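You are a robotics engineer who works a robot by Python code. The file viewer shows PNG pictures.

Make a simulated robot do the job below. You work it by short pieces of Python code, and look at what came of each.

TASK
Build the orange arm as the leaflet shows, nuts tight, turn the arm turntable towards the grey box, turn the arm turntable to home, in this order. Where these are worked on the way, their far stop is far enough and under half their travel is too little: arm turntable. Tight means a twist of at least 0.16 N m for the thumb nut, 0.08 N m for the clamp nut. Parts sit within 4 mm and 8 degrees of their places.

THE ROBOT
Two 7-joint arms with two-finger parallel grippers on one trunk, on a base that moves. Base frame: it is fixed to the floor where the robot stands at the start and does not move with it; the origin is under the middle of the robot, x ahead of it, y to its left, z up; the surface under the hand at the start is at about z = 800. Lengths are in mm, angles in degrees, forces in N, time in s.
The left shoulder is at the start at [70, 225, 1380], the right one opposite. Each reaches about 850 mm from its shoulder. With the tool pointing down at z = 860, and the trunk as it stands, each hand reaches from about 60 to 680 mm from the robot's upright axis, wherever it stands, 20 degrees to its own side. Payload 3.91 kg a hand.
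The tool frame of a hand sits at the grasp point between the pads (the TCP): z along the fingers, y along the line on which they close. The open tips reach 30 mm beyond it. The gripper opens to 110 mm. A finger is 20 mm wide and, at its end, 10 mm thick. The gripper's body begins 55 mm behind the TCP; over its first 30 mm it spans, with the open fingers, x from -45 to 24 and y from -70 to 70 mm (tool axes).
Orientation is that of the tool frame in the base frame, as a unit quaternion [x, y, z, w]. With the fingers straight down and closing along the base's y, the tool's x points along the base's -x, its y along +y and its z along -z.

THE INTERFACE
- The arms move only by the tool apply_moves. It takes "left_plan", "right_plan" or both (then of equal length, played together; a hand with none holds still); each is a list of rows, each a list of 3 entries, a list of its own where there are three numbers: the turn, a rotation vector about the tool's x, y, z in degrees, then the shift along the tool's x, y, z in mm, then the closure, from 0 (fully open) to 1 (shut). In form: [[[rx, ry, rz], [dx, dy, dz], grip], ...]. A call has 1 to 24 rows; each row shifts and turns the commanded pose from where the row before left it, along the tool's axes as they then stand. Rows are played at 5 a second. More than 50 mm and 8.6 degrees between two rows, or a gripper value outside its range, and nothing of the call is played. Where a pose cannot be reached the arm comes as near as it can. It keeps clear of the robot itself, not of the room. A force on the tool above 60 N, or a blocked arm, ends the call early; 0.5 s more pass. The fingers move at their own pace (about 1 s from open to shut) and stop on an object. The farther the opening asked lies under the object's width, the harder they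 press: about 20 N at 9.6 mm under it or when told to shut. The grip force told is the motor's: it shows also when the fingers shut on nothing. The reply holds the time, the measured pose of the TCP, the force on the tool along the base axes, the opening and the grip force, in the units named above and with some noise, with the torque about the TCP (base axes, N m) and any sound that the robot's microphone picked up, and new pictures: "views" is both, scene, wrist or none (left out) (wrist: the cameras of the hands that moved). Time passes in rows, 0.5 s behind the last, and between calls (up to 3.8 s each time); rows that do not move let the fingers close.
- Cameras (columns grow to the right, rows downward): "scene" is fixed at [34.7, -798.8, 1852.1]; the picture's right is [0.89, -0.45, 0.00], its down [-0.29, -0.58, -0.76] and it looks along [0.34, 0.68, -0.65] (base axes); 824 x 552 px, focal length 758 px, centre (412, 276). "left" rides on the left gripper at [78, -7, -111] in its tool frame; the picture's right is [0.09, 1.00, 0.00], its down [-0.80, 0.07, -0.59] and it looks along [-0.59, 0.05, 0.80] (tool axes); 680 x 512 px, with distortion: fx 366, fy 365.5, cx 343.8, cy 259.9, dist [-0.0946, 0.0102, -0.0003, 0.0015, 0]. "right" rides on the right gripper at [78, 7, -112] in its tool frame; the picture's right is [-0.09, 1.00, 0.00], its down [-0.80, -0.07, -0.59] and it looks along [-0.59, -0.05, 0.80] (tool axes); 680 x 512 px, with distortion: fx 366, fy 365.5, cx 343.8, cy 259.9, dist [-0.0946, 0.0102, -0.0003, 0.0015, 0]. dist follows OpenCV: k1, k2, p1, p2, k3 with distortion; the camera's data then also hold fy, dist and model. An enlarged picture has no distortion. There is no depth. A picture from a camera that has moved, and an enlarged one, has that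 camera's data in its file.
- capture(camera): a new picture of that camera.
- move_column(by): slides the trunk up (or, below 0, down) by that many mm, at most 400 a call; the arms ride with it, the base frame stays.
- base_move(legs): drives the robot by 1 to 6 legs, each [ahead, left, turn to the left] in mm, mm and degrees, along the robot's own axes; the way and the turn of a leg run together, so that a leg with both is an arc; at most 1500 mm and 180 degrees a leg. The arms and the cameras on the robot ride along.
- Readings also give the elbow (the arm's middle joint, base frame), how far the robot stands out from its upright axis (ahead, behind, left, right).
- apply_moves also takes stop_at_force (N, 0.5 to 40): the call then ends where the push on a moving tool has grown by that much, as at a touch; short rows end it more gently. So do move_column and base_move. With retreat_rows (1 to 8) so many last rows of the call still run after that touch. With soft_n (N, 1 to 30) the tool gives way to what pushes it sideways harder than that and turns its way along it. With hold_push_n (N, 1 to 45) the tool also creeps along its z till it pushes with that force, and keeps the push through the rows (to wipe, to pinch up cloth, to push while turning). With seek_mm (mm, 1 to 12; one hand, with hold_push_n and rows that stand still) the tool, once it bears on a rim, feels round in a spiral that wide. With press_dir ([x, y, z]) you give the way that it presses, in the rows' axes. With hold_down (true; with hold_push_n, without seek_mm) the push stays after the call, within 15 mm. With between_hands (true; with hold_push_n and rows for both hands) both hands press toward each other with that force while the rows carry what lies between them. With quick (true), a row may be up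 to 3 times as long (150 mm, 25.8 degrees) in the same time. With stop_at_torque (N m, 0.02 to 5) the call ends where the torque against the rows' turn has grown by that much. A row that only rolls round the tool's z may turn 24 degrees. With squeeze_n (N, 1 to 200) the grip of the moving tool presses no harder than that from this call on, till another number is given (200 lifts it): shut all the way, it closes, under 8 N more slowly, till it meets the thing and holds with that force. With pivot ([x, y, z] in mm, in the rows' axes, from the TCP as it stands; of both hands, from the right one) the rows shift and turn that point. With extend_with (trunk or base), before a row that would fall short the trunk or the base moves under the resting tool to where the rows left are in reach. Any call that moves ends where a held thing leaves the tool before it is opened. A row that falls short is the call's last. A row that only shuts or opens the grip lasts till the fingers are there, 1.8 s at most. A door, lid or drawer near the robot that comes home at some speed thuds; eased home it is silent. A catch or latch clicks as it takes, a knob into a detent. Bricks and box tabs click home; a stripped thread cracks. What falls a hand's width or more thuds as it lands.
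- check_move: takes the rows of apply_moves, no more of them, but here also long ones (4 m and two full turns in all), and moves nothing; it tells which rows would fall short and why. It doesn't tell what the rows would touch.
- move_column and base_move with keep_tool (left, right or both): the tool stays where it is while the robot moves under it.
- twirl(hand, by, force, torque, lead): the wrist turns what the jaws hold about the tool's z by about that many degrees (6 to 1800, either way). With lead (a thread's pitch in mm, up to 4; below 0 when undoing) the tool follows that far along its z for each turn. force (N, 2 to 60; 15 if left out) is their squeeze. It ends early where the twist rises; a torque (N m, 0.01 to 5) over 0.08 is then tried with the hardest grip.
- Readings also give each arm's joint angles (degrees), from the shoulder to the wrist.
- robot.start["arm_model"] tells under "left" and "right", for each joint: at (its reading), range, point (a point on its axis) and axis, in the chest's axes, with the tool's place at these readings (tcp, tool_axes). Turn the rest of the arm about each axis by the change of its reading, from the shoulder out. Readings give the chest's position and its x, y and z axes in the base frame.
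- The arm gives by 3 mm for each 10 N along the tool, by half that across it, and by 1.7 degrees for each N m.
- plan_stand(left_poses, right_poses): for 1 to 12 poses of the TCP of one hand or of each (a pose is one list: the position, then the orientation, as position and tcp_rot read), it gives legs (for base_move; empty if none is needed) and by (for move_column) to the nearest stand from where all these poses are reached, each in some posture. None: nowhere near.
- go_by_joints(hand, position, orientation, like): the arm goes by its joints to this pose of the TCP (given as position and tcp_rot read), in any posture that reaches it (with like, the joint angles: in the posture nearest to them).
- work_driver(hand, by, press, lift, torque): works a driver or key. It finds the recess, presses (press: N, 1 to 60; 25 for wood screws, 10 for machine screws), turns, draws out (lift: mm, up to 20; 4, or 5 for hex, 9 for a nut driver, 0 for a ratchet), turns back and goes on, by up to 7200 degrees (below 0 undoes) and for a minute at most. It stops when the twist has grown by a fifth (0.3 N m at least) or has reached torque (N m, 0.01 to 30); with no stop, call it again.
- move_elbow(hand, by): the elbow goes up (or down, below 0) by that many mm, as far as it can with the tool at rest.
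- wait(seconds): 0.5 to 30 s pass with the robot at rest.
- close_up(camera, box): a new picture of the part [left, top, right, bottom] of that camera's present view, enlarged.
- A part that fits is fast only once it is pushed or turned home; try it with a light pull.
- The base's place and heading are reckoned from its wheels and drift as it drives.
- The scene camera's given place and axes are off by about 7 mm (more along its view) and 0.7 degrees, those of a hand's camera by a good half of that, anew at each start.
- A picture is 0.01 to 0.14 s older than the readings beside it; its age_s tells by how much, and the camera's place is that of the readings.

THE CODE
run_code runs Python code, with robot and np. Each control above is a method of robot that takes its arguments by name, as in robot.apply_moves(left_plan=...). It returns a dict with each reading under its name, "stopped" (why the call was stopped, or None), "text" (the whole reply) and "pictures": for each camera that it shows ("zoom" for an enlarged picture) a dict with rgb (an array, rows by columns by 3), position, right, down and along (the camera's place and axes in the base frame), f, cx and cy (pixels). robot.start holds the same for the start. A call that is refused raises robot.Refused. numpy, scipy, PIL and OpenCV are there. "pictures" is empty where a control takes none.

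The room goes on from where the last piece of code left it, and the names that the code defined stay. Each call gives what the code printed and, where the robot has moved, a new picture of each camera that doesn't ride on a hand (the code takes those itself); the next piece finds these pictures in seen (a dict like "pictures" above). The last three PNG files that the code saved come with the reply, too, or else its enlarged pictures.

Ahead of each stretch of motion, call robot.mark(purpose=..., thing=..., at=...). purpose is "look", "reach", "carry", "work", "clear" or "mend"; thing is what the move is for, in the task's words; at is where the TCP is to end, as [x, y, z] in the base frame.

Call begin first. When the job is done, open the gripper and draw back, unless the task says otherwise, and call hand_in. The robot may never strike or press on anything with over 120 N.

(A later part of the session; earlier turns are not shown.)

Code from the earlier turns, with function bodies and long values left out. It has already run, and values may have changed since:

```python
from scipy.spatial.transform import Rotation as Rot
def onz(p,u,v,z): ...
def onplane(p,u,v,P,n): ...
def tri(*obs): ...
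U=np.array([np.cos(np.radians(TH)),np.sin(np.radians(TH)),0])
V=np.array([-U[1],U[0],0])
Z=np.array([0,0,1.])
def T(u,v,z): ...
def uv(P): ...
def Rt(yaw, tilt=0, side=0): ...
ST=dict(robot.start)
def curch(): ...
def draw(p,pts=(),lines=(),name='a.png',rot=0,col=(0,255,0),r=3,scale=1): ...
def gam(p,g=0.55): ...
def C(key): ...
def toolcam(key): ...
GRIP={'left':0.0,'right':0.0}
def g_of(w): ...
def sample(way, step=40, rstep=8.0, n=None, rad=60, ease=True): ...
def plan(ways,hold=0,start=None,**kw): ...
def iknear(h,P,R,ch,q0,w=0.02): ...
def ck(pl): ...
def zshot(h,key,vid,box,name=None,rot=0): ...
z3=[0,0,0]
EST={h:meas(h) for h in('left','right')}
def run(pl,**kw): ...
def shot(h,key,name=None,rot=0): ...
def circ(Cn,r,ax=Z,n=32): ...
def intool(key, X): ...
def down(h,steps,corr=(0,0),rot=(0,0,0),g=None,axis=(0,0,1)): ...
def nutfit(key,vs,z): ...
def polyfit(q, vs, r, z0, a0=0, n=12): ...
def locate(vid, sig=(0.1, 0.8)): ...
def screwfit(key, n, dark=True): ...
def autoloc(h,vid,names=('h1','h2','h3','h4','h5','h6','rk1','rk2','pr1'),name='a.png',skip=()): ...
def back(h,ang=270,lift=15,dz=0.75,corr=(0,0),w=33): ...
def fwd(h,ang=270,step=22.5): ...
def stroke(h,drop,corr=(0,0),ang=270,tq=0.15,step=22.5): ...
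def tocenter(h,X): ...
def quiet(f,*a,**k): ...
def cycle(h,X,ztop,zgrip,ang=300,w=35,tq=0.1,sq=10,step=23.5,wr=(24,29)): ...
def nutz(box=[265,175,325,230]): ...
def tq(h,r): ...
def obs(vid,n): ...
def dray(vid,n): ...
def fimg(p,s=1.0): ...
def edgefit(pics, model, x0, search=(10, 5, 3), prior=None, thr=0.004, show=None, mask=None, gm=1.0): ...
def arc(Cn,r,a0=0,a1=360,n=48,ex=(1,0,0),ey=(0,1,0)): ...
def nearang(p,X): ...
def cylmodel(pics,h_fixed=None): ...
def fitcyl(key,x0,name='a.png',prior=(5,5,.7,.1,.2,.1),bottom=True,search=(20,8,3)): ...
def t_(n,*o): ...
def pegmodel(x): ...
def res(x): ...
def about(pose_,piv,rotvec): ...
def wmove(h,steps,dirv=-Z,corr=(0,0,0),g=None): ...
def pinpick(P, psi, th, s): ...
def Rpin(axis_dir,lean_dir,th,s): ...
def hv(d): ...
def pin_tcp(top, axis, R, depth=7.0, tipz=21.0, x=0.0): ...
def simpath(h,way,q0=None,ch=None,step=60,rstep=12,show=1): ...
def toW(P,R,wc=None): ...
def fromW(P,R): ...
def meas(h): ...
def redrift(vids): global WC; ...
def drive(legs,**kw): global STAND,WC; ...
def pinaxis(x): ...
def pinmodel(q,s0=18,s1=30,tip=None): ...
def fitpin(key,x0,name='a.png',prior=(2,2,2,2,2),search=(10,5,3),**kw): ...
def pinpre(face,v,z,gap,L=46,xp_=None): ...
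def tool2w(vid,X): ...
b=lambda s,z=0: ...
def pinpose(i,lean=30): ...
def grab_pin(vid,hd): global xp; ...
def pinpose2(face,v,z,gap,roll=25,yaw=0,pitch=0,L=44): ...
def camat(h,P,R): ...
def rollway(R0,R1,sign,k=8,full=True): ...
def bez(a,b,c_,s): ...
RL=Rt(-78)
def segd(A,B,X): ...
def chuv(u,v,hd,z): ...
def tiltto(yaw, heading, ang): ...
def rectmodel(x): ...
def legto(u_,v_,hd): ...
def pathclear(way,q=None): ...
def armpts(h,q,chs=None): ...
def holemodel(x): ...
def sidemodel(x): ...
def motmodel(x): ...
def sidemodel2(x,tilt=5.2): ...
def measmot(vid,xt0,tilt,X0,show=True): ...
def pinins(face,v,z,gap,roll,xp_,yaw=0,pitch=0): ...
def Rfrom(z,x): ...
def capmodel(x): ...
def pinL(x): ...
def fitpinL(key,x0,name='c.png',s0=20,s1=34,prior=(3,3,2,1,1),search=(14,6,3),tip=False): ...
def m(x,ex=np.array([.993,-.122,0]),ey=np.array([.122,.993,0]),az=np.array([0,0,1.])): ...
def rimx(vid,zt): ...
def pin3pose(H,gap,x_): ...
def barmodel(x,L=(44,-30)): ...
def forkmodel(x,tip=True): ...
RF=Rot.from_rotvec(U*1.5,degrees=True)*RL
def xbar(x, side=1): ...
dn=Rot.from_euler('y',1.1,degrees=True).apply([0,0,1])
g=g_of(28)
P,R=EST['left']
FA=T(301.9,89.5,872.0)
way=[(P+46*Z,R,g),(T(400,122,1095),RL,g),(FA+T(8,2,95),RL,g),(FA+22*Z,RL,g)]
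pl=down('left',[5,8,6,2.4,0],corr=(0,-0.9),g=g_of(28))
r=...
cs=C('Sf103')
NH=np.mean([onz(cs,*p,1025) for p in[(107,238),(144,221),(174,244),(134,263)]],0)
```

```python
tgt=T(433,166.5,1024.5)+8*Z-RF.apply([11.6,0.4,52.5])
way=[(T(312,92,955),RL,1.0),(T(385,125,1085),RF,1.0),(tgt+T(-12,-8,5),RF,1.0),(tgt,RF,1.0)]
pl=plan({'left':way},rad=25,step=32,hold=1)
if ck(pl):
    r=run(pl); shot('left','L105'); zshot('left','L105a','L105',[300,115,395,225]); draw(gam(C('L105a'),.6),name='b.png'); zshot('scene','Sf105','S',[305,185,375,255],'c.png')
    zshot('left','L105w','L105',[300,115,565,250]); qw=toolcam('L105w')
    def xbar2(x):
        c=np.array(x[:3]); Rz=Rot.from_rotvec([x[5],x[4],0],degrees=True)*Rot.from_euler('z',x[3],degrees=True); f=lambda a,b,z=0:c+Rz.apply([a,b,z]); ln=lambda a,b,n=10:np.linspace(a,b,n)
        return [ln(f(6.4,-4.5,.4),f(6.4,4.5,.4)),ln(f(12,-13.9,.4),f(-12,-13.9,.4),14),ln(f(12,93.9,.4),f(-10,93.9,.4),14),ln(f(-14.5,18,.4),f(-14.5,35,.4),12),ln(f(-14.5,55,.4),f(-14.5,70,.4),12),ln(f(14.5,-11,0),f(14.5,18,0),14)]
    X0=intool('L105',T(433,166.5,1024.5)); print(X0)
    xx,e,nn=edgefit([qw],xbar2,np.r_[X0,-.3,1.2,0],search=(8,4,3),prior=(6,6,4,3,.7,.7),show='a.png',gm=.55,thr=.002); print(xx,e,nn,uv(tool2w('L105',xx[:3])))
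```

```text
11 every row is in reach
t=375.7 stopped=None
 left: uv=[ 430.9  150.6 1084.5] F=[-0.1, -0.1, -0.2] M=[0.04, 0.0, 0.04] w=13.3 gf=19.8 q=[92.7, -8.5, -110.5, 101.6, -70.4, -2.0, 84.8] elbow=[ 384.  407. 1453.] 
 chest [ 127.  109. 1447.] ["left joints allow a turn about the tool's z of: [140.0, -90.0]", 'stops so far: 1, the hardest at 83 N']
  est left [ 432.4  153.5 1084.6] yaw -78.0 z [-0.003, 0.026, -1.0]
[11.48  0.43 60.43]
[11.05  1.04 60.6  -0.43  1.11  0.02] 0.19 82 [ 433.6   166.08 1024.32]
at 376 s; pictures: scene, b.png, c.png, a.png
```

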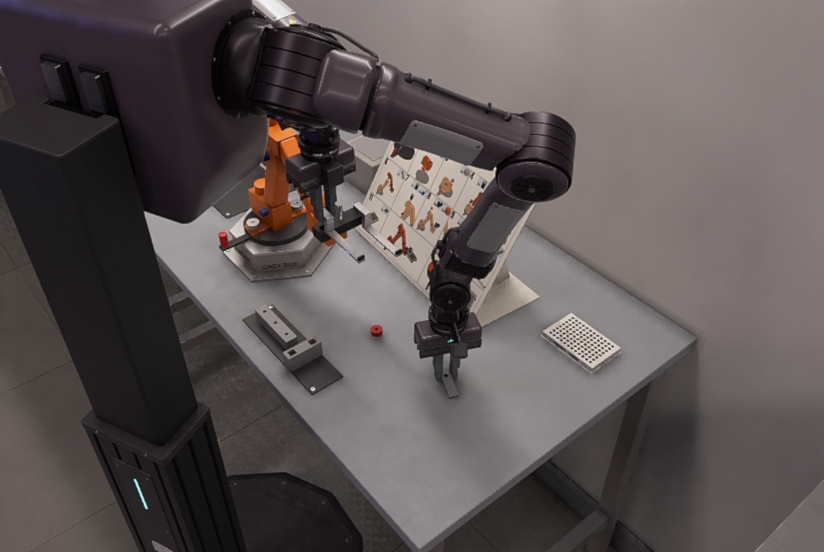

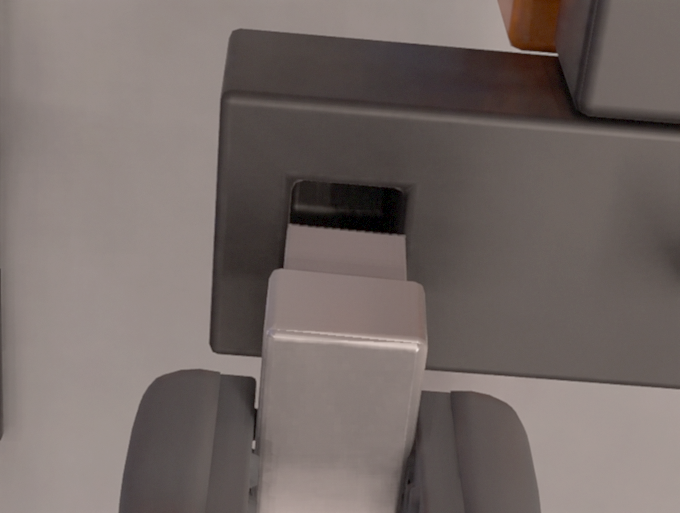

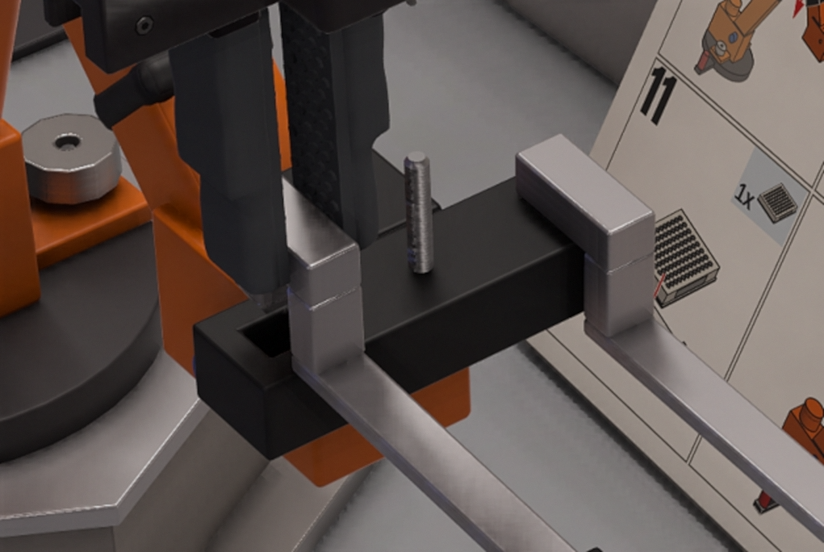

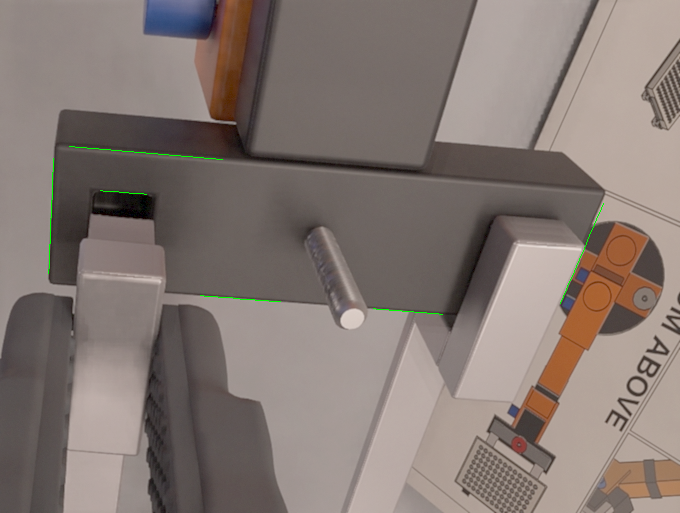

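```python
dn=Rot.from_euler('y',1.1,degrees=True).apply([0,0,1])
r=run(down('left',[1.5,2.5,2,1.5,1.5,2,2,3,3,3,2.5,2,1.2,1,0.8,0.8],corr=(-0.4,0.65),axis=dn),stop_at_force=4)
shot('left','L106'); zshot('left','L106a','L106',[280,130,410,270]); draw(gam(C('L106a'),.6),name='a.png'); zshot('scene','Sf106','S',[305,190,415,290],'c.png')
```

```text
t=379.1 stopped=None
 left: uv=[ 431.2  150.  1056.2] F=[0.0, 1.3, 0.6] M=[0.04, -0.01, -0.02] w=13.3 gf=19.8 q=[89.4, -9.7, -114.0, 98.6, -67.9, -4.6, 83.1] elbow=[ 386.  403. 1438.] 
 chest [ 127.  110. 1447.] ["left joints allow a turn about the tool's z of: [110.0, -90.0]", 'stops so far: 1, the hardest at 83 N']
  est left [ 432.8  153.8 1055.1] yaw -78.0 z [-0.002, 0.026, -1.0]
at 379 s; pictures: scene, a.png, c.png
```

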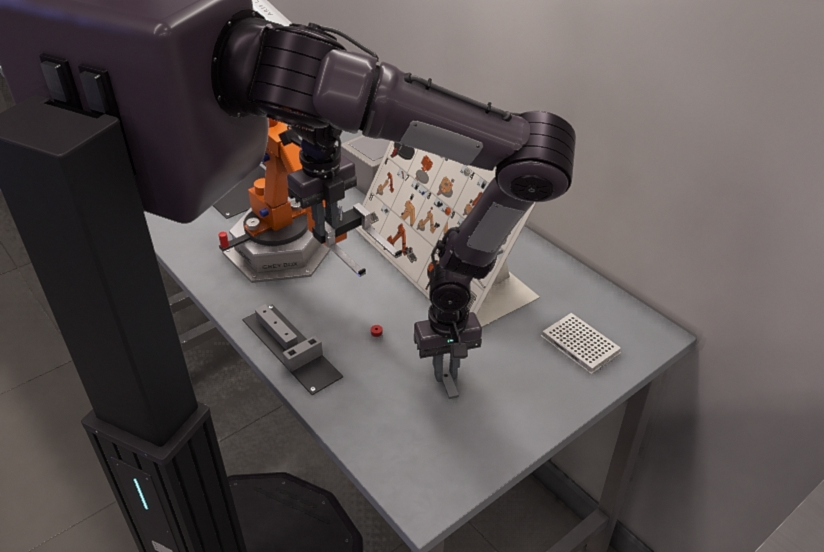

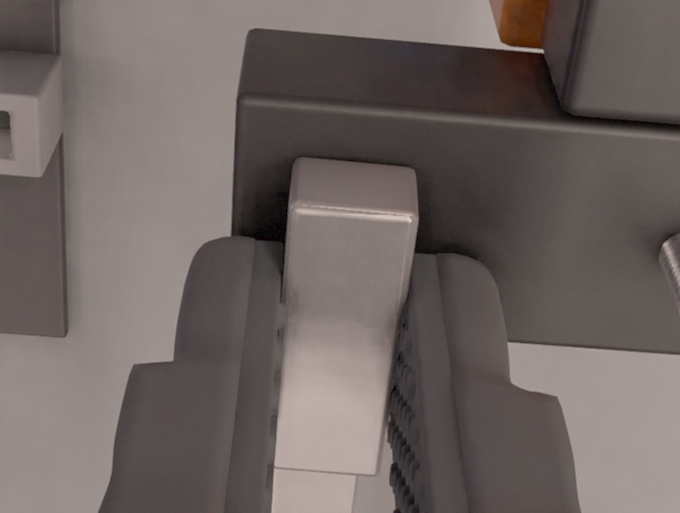

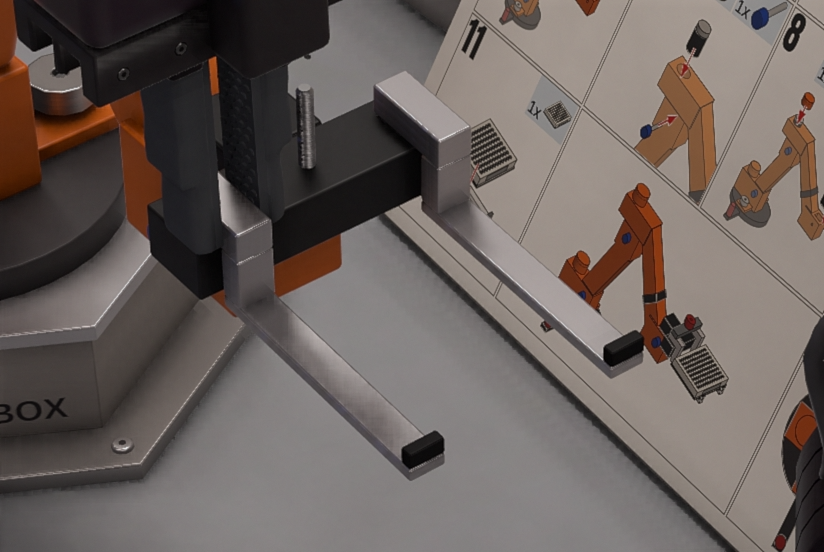

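```python
ST_=t_('stud top',(C('L105w'),351,318),(C('Sf105'),416,157))
shot('right','R106'); zshot('right','R106a','R106',[250,40,450,320])
xb,e,nn=edgefit([toolcam('R106a')],lambda x:barmodel(x,(44,14)),[0,-.5,24.8,0,8.79,4.24],search=(12,6,3),prior=(6,6,1.5,5,.2,.2),show='c.png',gm=.7); print(xb,e,nn)
EST['left']=meas('left'); g=g_of(28); P,R=EST['left']; GRIP['left']=g
RBP=Rot.from_rotvec(U*2.7,degrees=True)*Rt(192)
tgt=ST_+7*Z-RBP.apply([xb[0],xb[1]+.5,xb[2]+7.2]); print(uv(tgt))
wl=[(P+48*Z,R,g),(T(325,270,1105),RL,g_of(36))]
Pr,Rr=EST['right']
wr_=[(Pr+35*Z,Rr,1.0),(T(520,-95,1000),Rt(120),1.0),(T(505,-20,1115),Rt(160),1.0),(tgt+T(0,-25,12),RBP,1.0),(tgt,RBP,1.0)]
pl_=[[z3,z3,g]]*3+plan({'left':wl},rad=30,step=30)['left_plan']; pr_=plan({'right':wr_},rad=30,hold=1)['right_plan']; n=len(pr_); print(len(pl_),n)
pl={'left_plan':pl_+[[z3,z3,pl_[-1][2]]]*(n-len(pl_)),'right_plan':pr_}; ck(pl)
```

```text
stud top [ 472.7  165.1 1056.5] [0.4, 0.4]
[ 1.71 -0.57 23.2  -0.2   8.78  4.36] 0.24 104
[ 471.03  163.6  1093.85]
11 18
18 every row is in reach
at 379 s; pictures: scene, c.png
```

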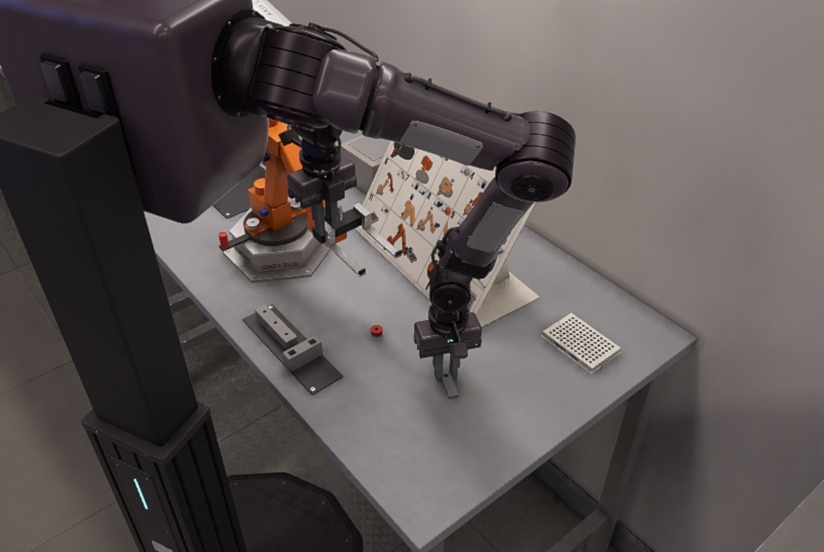

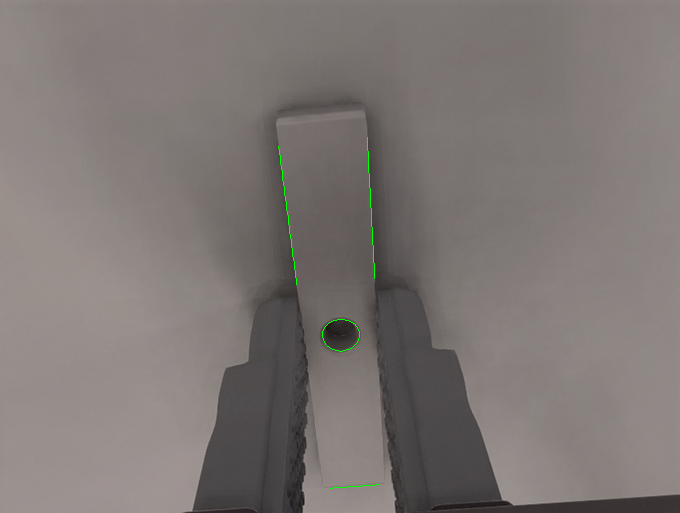

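```python
robot.mark(purpose='carry',thing='clamp bar (right hand); left hand draws back from the fork',at=tgt.round().tolist())
r=run(pl)
shot('right','R107','b.png'); zshot('right','R107a','R107',[240,40,460,310]); draw(gam(C('R107a'),.6),name='a.png'); zshot('scene','Sb107','S',[305,170,385,250],'c.png'); shot('left','L107')
```

```text
t=383.6 stopped=None
 left: uv=[ 323.5  268.2 1102.9] F=[-0.2, 0.7, -0.8] M=[-0.01, 0.03, -0.02] w=35.2 gf=0.0 q=[96.9, 17.7, -114.4, 134.2, -69.6, -10.5, 88.7] elbow=[ 328.  532. 1473.]
 right: uv=[ 469.7  160.4 1093.5] F=[-0.2, -0.8, -1.3] M=[-0.03, -0.03, 0.03] w=16.9 gf=20.0 q=[89.4, 35.7, -108.4, 124.7, -71.9, -12.7, 21.8] elbow=[ 576. -108. 1437.] 
 chest [ 127.  113. 1444.] ["left joints allow a turn about the tool's z of: [270.0, -80.0]", "right joints allow a turn about the tool's z of: [150.0, -200.0]", 'stops so far: 1, the hardest at 83 N']
  est left [ 324.8  270.4 1103.6] yaw -77.9 z [-0.001, 0.002, -1.0]
  est right [ 471.2  163.3 1093.7] yaw -168.1 z [-0.007, 0.049, -0.999]
at 384 s; pictures: scene, b.png, a.png, c.png
```

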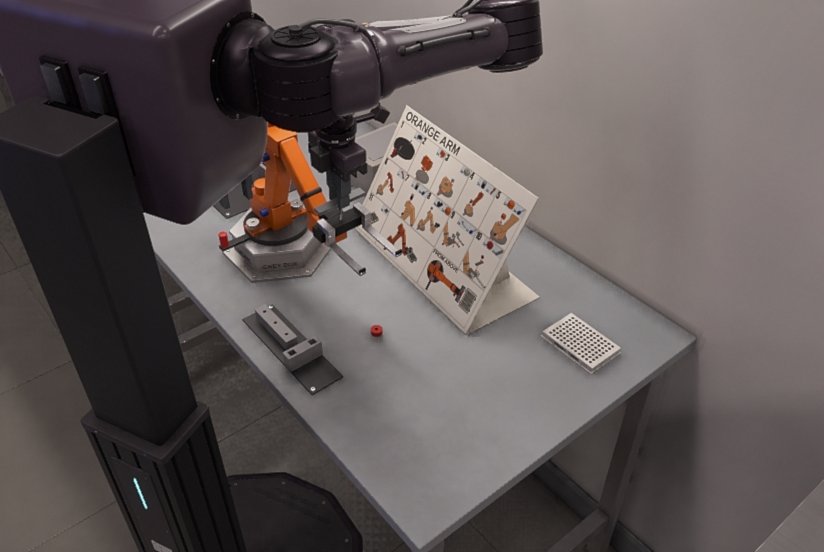

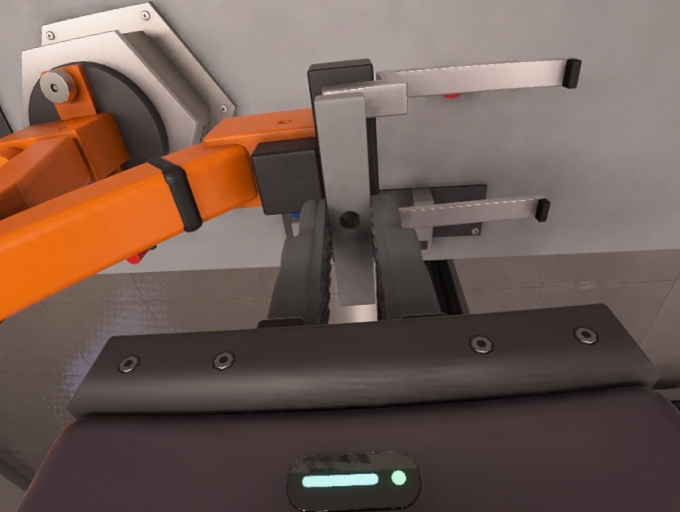

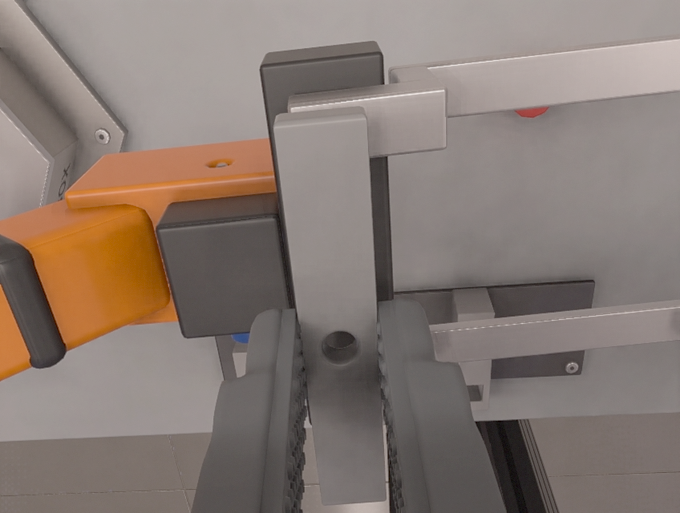

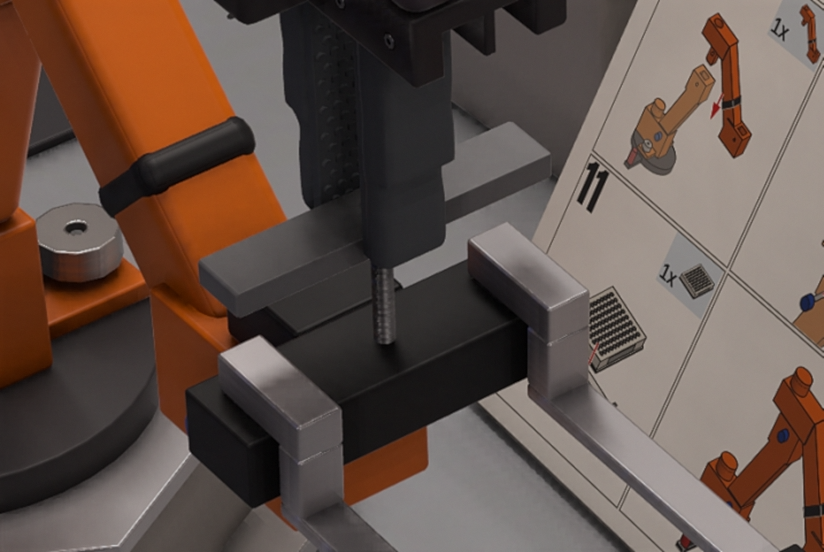

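```python
quiet(autoloc,'right','R107',name=None); c=C('R107a'); cs=C('Sb107')
B4=np.array([t_('bar',(c,*a_),(cs,*b_)) for a_,b_ in[((273,126),(512,121)),((367,119),(551,153)),((322,505),(198,260)),((386,502),(237,294))]]); print('bar centre',uv(B4.mean(0)).round(1))
F4=np.array([t_('fork',(c,*a_),(cs,*b_)) for a_,b_ in[((289,109),(504,222)),((446,89),(588,290)),((446,149),(549,309))]])
zt=F4[0][2]-10.2
X4=[onz(c,260,66,zt+.3),onz(c,383,55,zt-1.1)]; print('xbar end',[uv(x).round(1).tolist() for x in X4]); vm=uv(X4[0]+X4[1])[1]/2; um=uv(X4[0]+X4[1])[0]/2-53.8
print('crossbar centre',um,vm,'stud foot on that v',uv(onplane(cs,385,338,T(0,vm,0),V)).round(1),uv(onplane(cs,381.5,268,T(0,vm-.8,0),V)).round(1))
print('hole by hand cam',uv(onz(c,340,347,B4.mean(0)[2])).round(1))
```

```text
bar [ 522.   174.3 1067.8] [0.0, 0.0]
bar [ 521.6  156.4 1067.2] [0.1, 0.1]
bar [ 422.6  174.4 1067.7] [0.1, 0.1]
bar [ 422.4  156.6 1067.1] [0.1, 0.1]
bar centre [ 472.2  165.4 1067.4]
fork [ 518.4  174.8 1036.4] [0.4, 0.4]
fork [ 519.2  138.5 1034. ] [0.4, 0.4]
fork [ 506.1  138.3 1034. ] [0.3, 0.3]
xbar end [[526.8, 181.4, 1026.5], [526.5, 152.2, 1025.1]]
crossbar centre 472.8472079671349 166.80456645242901 stud foot on that v [ 472.4  166.8 1024.1] [ 472.4  166.  1047.2]
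hole by hand cam [ 472.5  165.4 1067.4]
at 384 s; pictures: 1754_zoom.png, 1755_zoom.png, 1756_zoom.png
```

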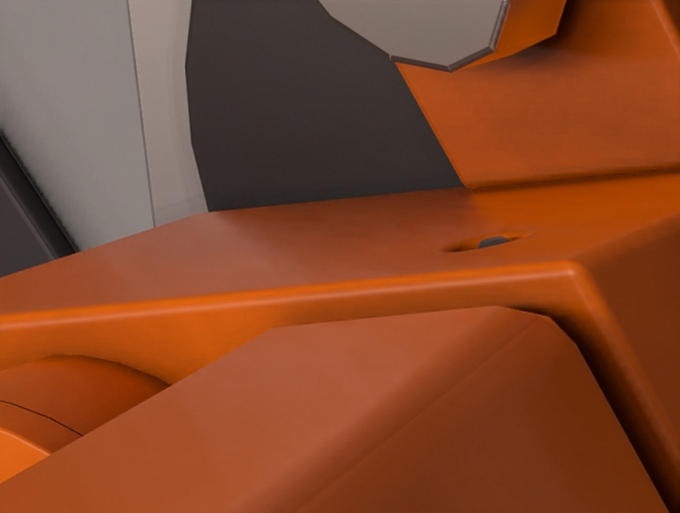

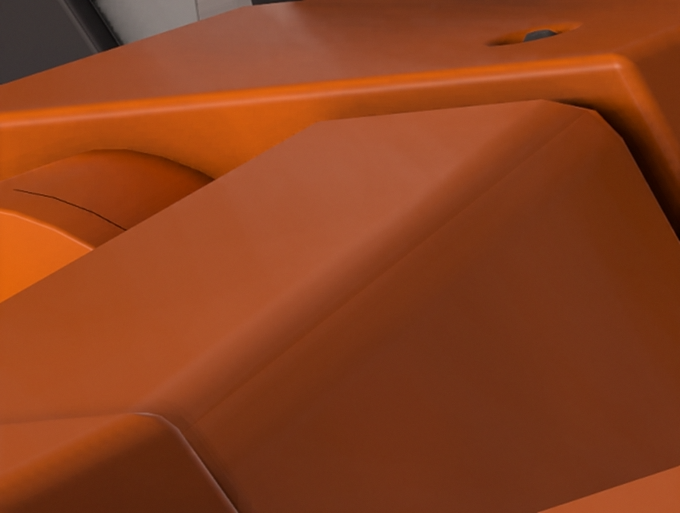

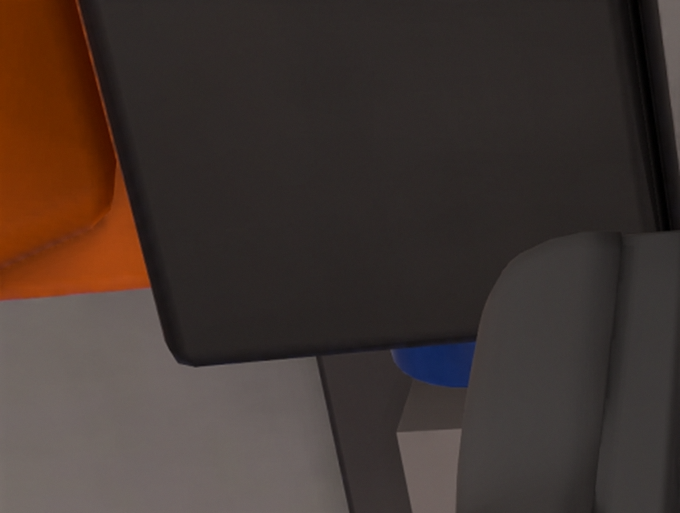

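```python
r=run(down('right',[1,1.5,1.5,1.5,2,3,4,4,2.5,1.5,1.2,1,0.8,0.7],corr=(0.25,0)),stop_at_force=4)
shot('right','R108'); zshot('right','R108a','R108',[240,40,460,310]); draw(gam(C('R108a'),.6),name='a.png'); zshot('scene','Sb108','S',[305,180,385,255],'c.png')
```

```text
t=385.6 stopped=stopped in row 8 (right hand): the force on the tool changed by as much as was asked; the commanded pose now lies on the row's line, as far along as the tool got
 right: uv=[ 468.6  160.7 1086.1] F=[0.3, 0.1, 0.4] M=[0.01, 0.01, 0.0] w=16.9 gf=20.1 q=[88.5, 35.4, -108.8, 124.1, -71.4, -13.6, 21.3] elbow=[ 575. -105. 1430.] 
 chest [ 127.  113. 1444.] ["right joints allow a turn about the tool's z of: [150.0, -200.0]", 'stops so far: 1, the hardest at 83 N', "stopped in row 8 (right hand): the force on the tool changed by as much as was asked; the commanded pose now lies on the row's line, as far along as the tool got"]
  est right [ 469.8  163.7 1085.3] yaw -168.1 z [-0.004, 0.053, -0.999]
at 386 s; pictures: scene, a.png, c.png
```

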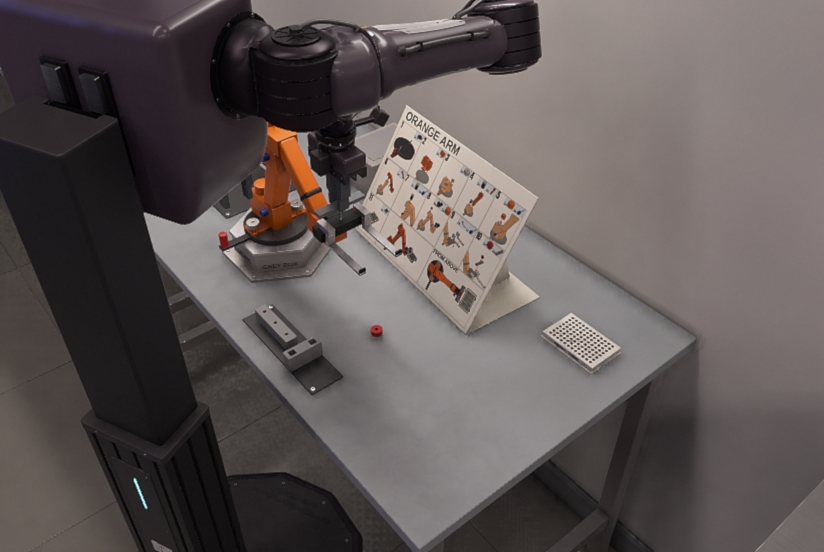

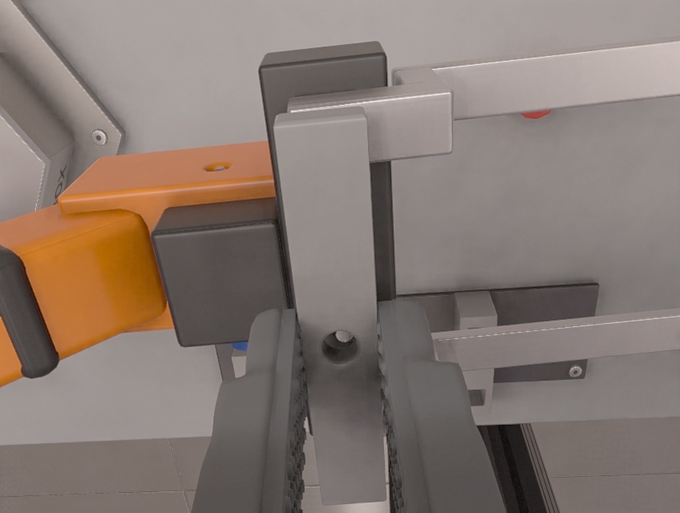

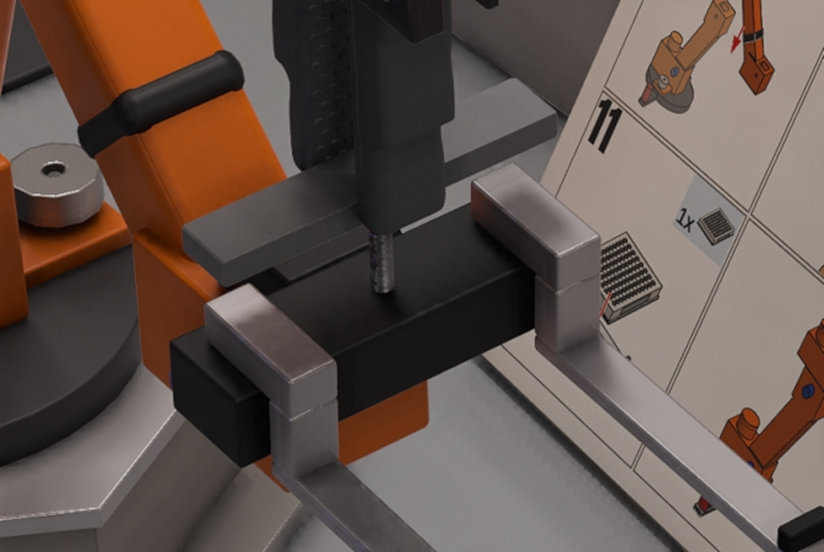

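```python
zshot('right','R108z','R108',[330,200,370,238]); q=toolcam('R108z')
draw(gam(q,.6),lines=[arc([1.0,-.57,24.4],4.3),arc([1.0,-.57,31.5],3.5)],name='a.png')
c=C('R108a'); cs=C('Sb108')
B4=np.array([tri((c,*a_),(cs,*b_))[0] for a_,b_ in[((273,126),(514,77)),((367,119),(557,111)),((322,505),(183,225)),((386,502),(223,260))]]); print('bar centre',uv(B4.mean(0)).round(1),intool('R108',B4.mean(0)))
F4=np.array([t_('fork',(c,*a_),(cs,*b_)) for a_,b_ in[((288,111),(510,163)),((453,91),(599,236)),((452,153),(557,256))]])
zt=F4[0][2]-10.2
X4=[onz(c,259,67,zt+.3),onz(c,386,55,zt-1.1)]; vm=uv(X4[0]+X4[1])[1]/2; um=uv(X4[0]+X4[1])[0]/2-53.8
print('crossbar centre',um,vm,'stud on that v',uv(onplane(cs,383,286,T(0,vm,0),V)).round(1),uv(onplane(cs,380.5,235,T(0,vm-.8,0),V)).round(1))
```

```text
bar centre [ 471.1  165.8 1061.5] [ 1.15 -0.78 23.88]
fork [ 517.7  174.4 1037.1] [0.1, 0.1]
fork [ 518.4  138.2 1034.6] [0.1, 0.1]
fork [ 505.4  138.1 1034.5] [0.1, 0.1]
crossbar centre 471.7445991611373 166.57273605144022 stud on that v [ 472.2  166.6 1024.6] [ 472.1  165.8 1040.6]
at 386 s; pictures: a.png
```

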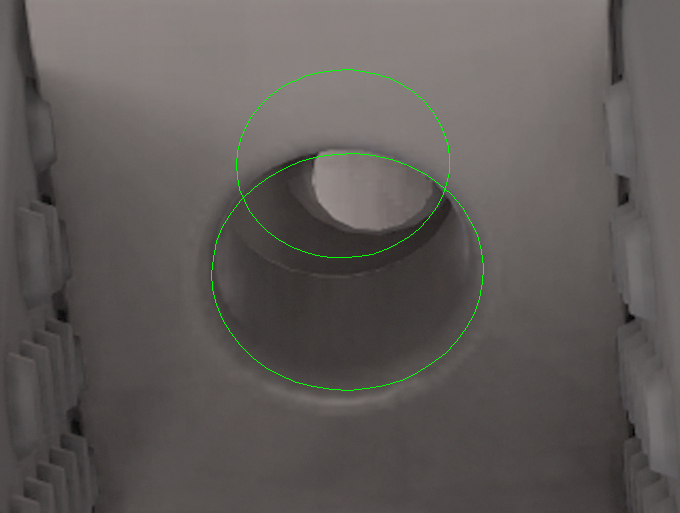

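```python
r=run(down('right',[-0.3,0,1,1.5,2,3,3,3,2,1.5,1.2,1,0.8,0.7],corr=(0.8,1.2)),stop_at_force=4)
shot('right','R109'); zshot('right','R109a','R109',[280,130,420,290]); draw(gam(C('R109a'),.6),name='a.png'); zshot('scene','Sb109','S',[305,180,385,255],'c.png')
```

```text
t=388.9 stopped=None
 right: uv=[ 469.9  159.5 1067.5] F=[0.3, 0.2, 2.1] M=[0.01, 0.08, 0.02] w=16.9 gf=20.3 q=[86.2, 35.2, -110.3, 121.9, -69.3, -15.9, 18.9] elbow=[ 575. -105. 1420.] 
 chest [ 126.  112. 1444.] ["right joints allow a turn about the tool's z of: [150.0, -200.0]", 'stops so far: 1, the hardest at 83 N']
  est right [ 470.7  163.  1066. ] yaw -168.1 z [-0.005, 0.053, -0.999]
at 389 s; pictures: scene, a.png, c.png
```

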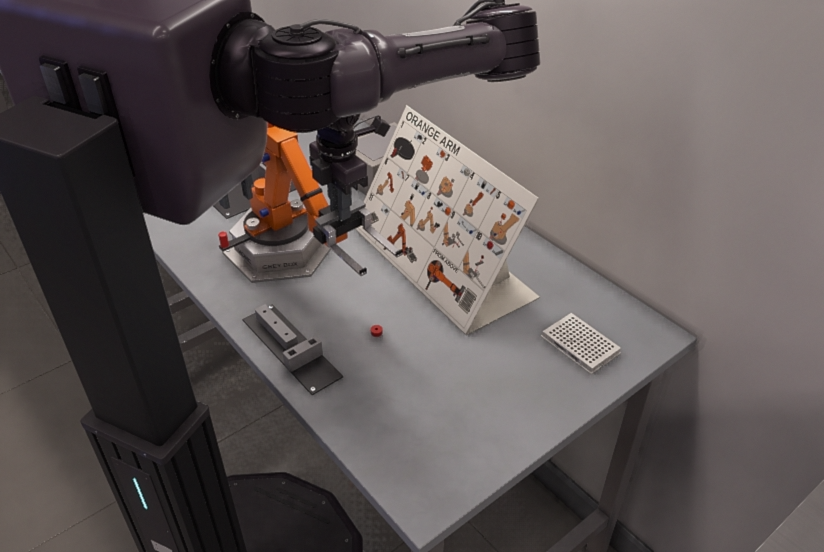

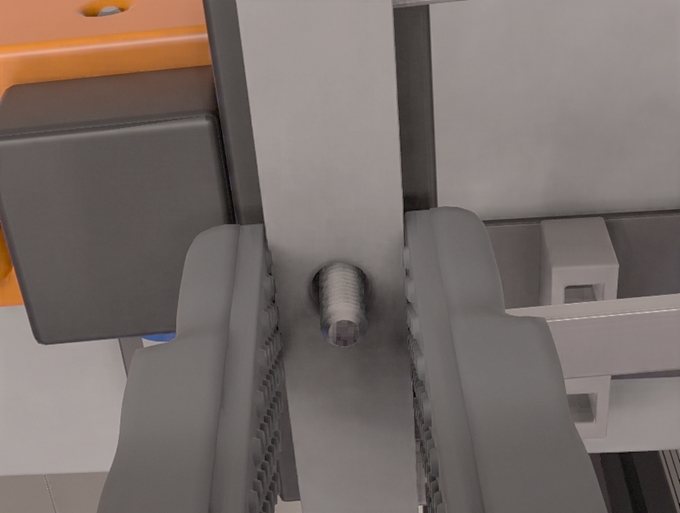

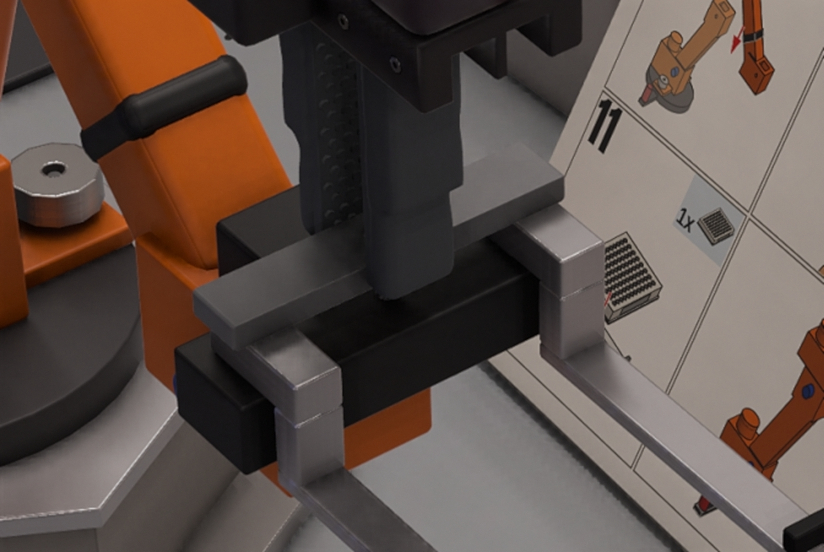

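```python
zshot('scene','Snut','S',[364,320,390,342],'a.png')
c=C('L97'); print(uv(onz(c,538,208,814)).round(1)); t_('nut hole',(c,538,208),(C('Sf100'),728,146),(C('Sfork'),758,54))
print(np.linalg.norm(onz(C('Sf100'),692,150,814)-onz(C('Sf100'),765,150,814)))
NUT=T(473.6,72.0,814)
THN=-38; ATN=np.array([-np.sin(np.radians(THN)),0,np.cos(np.radians(THN))]); HMN=np.array([6.0,0,26.0])
RNU=Rt(102)*Rot.from_euler('y',THN,degrees=True); PNU=NUT-6.5*Z-RNU.apply(HMN); pre=PNU-RNU.apply([0,0,30]); print(uv(PNU).round(),uv(pre).round())
PRONG=np.array([T(u_,v_,z_) for u_ in(425,440,505,520) for v_ in np.linspace(43,150,12) for z_ in(978+(v_-43)*.08,993+(v_-43)*.1)])
EST['right']=meas('right'); P,R=EST['right']; g=g_of(34); GRIP['right']=g
way=[(P+38*Z,R,g),(T(480,-45,1090),Rt(150),g),(T(478,-55,950),Rt(112)*Rot.from_euler('y',-25,degrees=True),g),(pre,RNU,g_of(36))]
pl=plan({'right':way},rad=40,hold=1); pl['right_plan']=[[z3,z3,g]]*3+pl['right_plan']; ck(pl)
def handpts(p_,R_): return [p_+R_.apply([x_,y_,z_]) for x_,ys,zs in[(24,(-72,0,72),(-55,-110)),(-24,(-72,0,72),(-55,-110)),(-46,(-22,22),(-55,-105)),(105,(-22,30),(-135,-90)),(10,(-30,30),(30,0)),(-10,(-30,30),(30,0))] for y_ in ys for z_ in zs]
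q_=ST['right_joint angles']
for p_,R_,_ in sample([(P,R,g)]+way+[(PNU,RNU,g)],rad=40)[2:]:
    e,q_,_=iknear('right',*fromW(p_,R_),curch(),q_); el=armpts('right',q_); H=handpts(p_,R_)
    print(uv(p_).round(),q_.round(),'hand',round(min(np.linalg.norm(PRONG-x,axis=1).min() for x in H)),'axis',round(segd(el[5],p_-R_.apply([0,0,55]),PRONG)),'j5',round(segd(el[4],el[5],PRONG)),'zmin',round(min(x[2] for x in H)))
```

```text
[474.4  71.2 814. ]
nut hole [473.3  71.8 815.1] [0.4, 0.1, 0.3]
23.00685951684871
[474.  61. 832.] [474.  42. 855.]
21 every row is in reach
[ 473.  105. 1101.] [  92.   47. -111.  132.  -72.  -13.   29.] hand 72 axis 159 j5 293 zmin 1070
[ 475.   68. 1098.] [  93.   55. -114.  135.  -72.  -15.   31.] hand 71 axis 160 j5 293 zmin 1067
[ 477.   31. 1096.] [  94.   64. -116.  138.  -72.  -16.   32.] hand 72 axis 161 j5 294 zmin 1065
[ 478.   -6. 1093.] [  94.   74. -118.  139.  -72.  -18.   31.] hand 75 axis 165 j5 296 zmin 1063
[ 480.  -37. 1086.] [  93.   83. -119.  139.  -72.  -19.   29.] hand 82 axis 171 j5 296 zmin 1056
[ 480.  -47. 1068.] [  90.   88. -120.  136.  -65.  -18.   26.] hand 77 axis 161 j5 284 zmin 1036
[ 479.  -48. 1044.] [  86.   90. -122.  133.  -57.  -17.   24.] hand 67 axis 146 j5 267 zmin 1012
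[ 479.  -50. 1021.] [  82.   91. -124.  129.  -48.  -14.   23.] hand 64 axis 134 j5 251 zmin 989
[479. -52. 998.] [  78.   90. -125.  125.  -39.  -11.   23.] hand 66 axis 126 j5 238 zmin 965
[478. -53. 974.] [  73.   89. -126.  120.  -30.   -6.   25.] hand 74 axis 122 j5 227 zmin 942
[478. -50. 951.] [  67.   85. -127.  115.  -20.   -2.   29.] hand 76 axis 118 j5 215 zmin 919
[477. -29. 925.] [  61.   79. -126.  111.  -11.   -1.   33.] hand 56 axis 102 j5 191 zmin 894
[476.  -2. 899.] [  54.   72. -124.  105.   -3.    0.   36.] hand 36 axis 86 j5 162 zmin 868
[474.  25. 872.] [  48.   65. -122.   99.    5.    1.   40.] hand 37 axis 82 j5 136 zmin 842
[474.  50. 845.] [  43.   58. -119.   92.    9.    2.   43.] hand 32 axis 82 j5 114 zmin 815
[474.  61. 832.] [  41.   55. -118.   89.    9.    2.   43.] hand 38 axis 82 j5 104 zmin 802
at 389 s; pictures: scene, a.png
```

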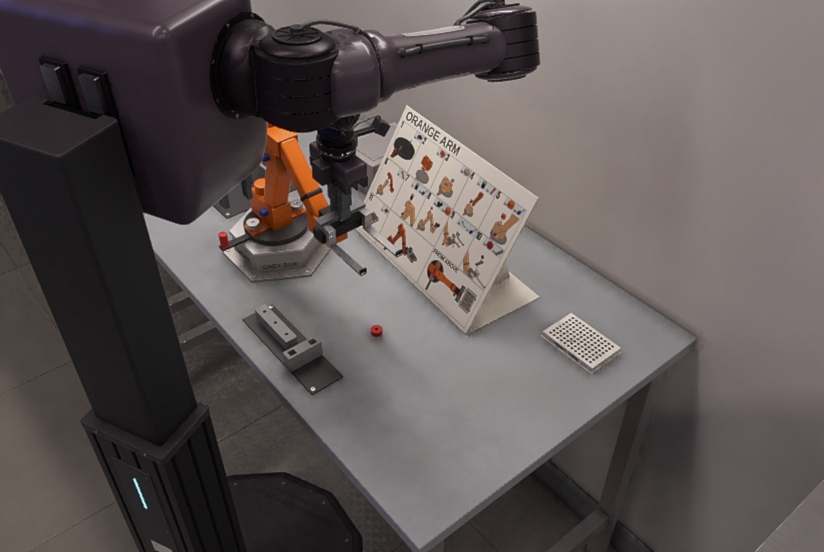

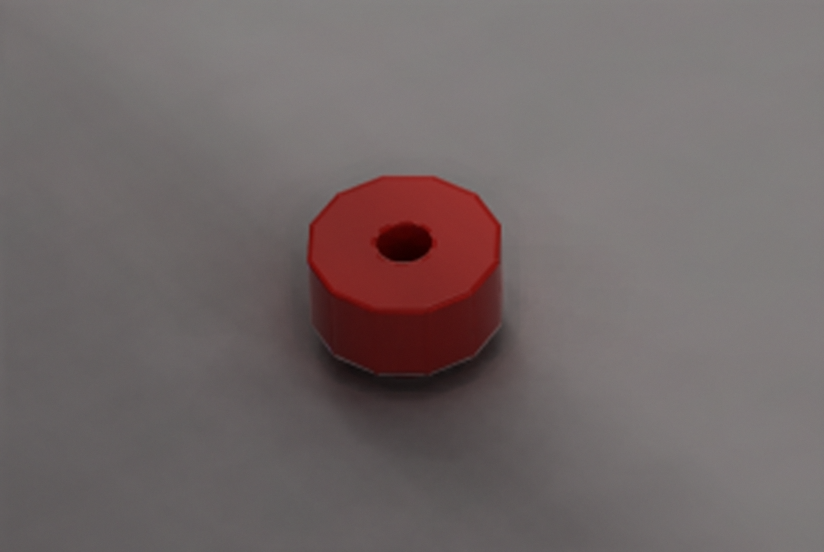

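```python
robot.mark(purpose='reach',thing='clamp nut',at=pre.round().tolist())
r=run(pl)
shot('right','R110','b.png'); zshot('right','R110a','R110',[290,120,400,230]); zshot('scene','Sb110','S',[305,185,425,305],'c.png')
def nutmodel(x,q,AT=None):
    a=Rot.from_rotvec([0,x[3],0],degrees=True).apply(ATN); c=np.array(x[:3]); e2=np.array([0,1.,0]); e1=np.cross(e2,a)
    return [arc(c,11.2,0,360,48,e1,e2),arc(c+13.8*a,11.2,-70,70,24,e1,e2)]
q=toolcam('R110a'); X0=intool('R110',NUT); print(X0)
xn,e,nn=edgefit([q],lambda x:nutmodel(x,q),np.r_[X0,0],search=(14,6,3),prior=(5,5,1.5,.3),show='a.png',gm=.7); print(xn,e,nn,'mid',xn[:3]+6.5*ATN)
```

```text
t=395.0 stopped=None
 right: uv=[470.   35.9 855.6] F=[-0.3, 1.2, -0.7] M=[-0.01, 0.03, 0.02] w=35.4 gf=0.0 q=[43.7, 61.2, -120.2, 95.3, 8.6, 2.1, 41.4] elbow=[ 478. -256. 1321.] 
 chest [ 126.  111. 1446.] ["right joints allow a turn about the tool's z of: [140.0, -220.0]", 'stops so far: 1, the hardest at 83 N']
  est right [473.2  40.8 855.4] yaw 102.0 z [-0.129, 0.6, -0.789]
[ 0.84 -0.51 51.83]
[ 2.66 -1.88 45.92 -0.84] 0.96 63 mid [ 6.66 -1.88 51.04]
at 395 s; pictures: scene, b.png, c.png, a.png
```

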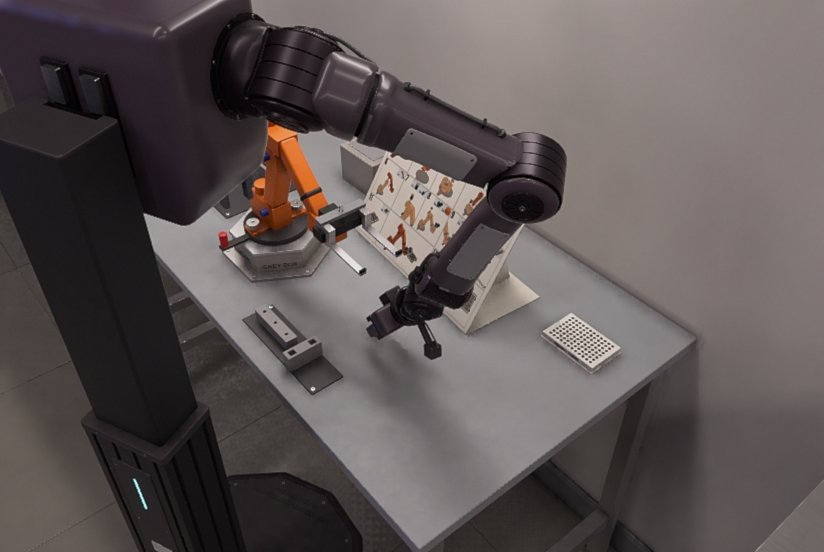

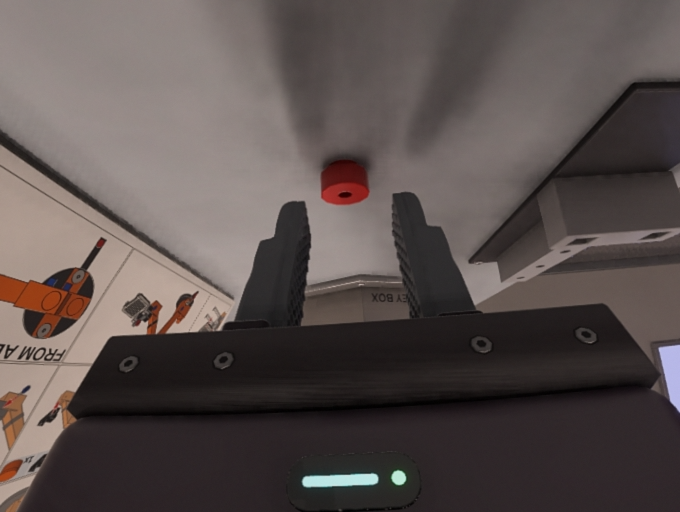

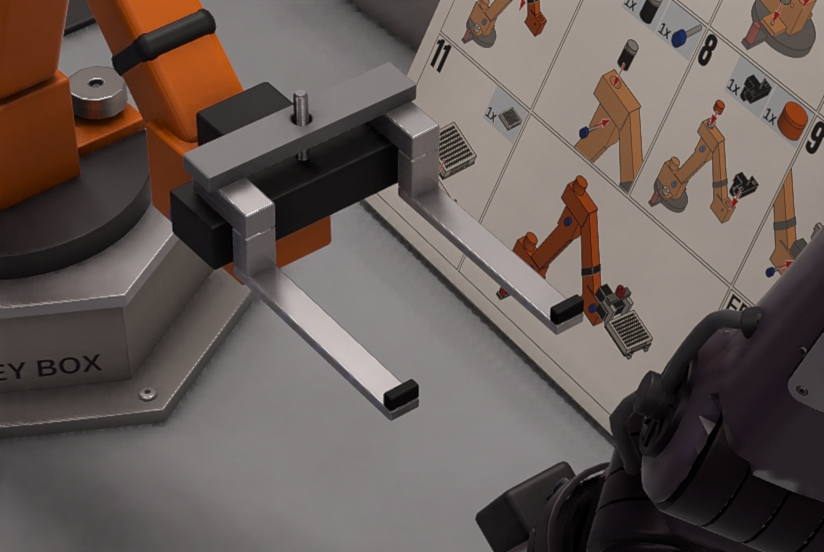

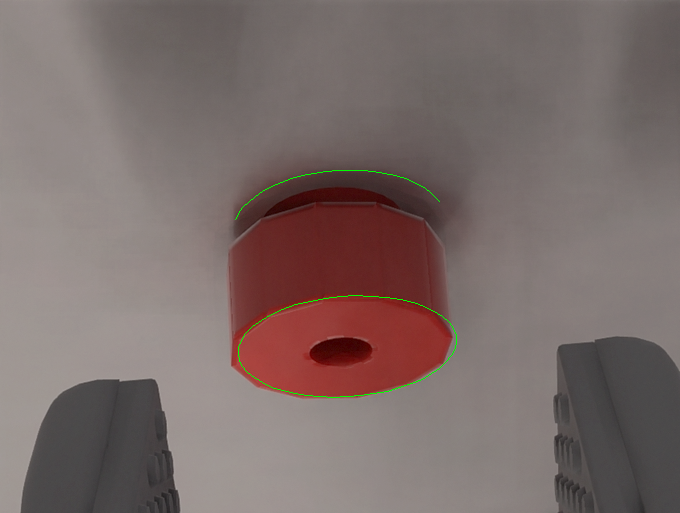

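```python
c=C('R110a'); X=onz(c,341,351,814.5); print(uv(X),intool('R110',X)); X=t_('nut',(c,341,351),(C('Snut'),404,242)); Xt=intool('R110',onz(c,341,351,814.5))
print('width',np.linalg.norm(onz(c,231,365,814.5)-onz(c,452,337,814.5)))
d=Xt-(HMN-5.8*ATN)+[0,0.5,0]; print(d)
robot.mark(purpose='reach',thing='clamp nut',at=PNU.round().tolist())
r=run({'right_plan':[[z3,[d[0]*a_,d[1]*a_,(d[2]-1.5)*b_],g_of(36)] for a_,b_ in[(.6,.2),(.4,.35),(0,.3),(0,.15),(0,0)]]})
shot('right','R111'); zshot('right','R111a','R111',[290,150,410,270]); draw(gam(C('R111a'),.7),name='a.png')
```

```text
[475.85  73.35 814.5 ] [-0.54 -2.76 52.26]
nut [475.1  73.8 813.4] [1.1, 1.1]
width 23.90668607985159
[-2.97 -2.26 30.83]
t=396.0 stopped=None
 right: uv=[472.1  58.7 835. ] F=[0.2, 0.3, 0.1] M=[-0.01, 0.0, 0.01] w=35.4 gf=0.0 q=[41.7, 55.5, -118.6, 89.9, 8.9, 1.7, 43.2] elbow=[ 482. -235. 1300.] 
 chest [ 126.  111. 1446.] ["right joints allow a turn about the tool's z of: [140.0, -230.0]", 'stops so far: 1, the hardest at 83 N']
  est right [475.1  61.4 834.2] yaw 102.1 z [-0.129, 0.6, -0.79]
at 396 s; pictures: scene, a.png
```

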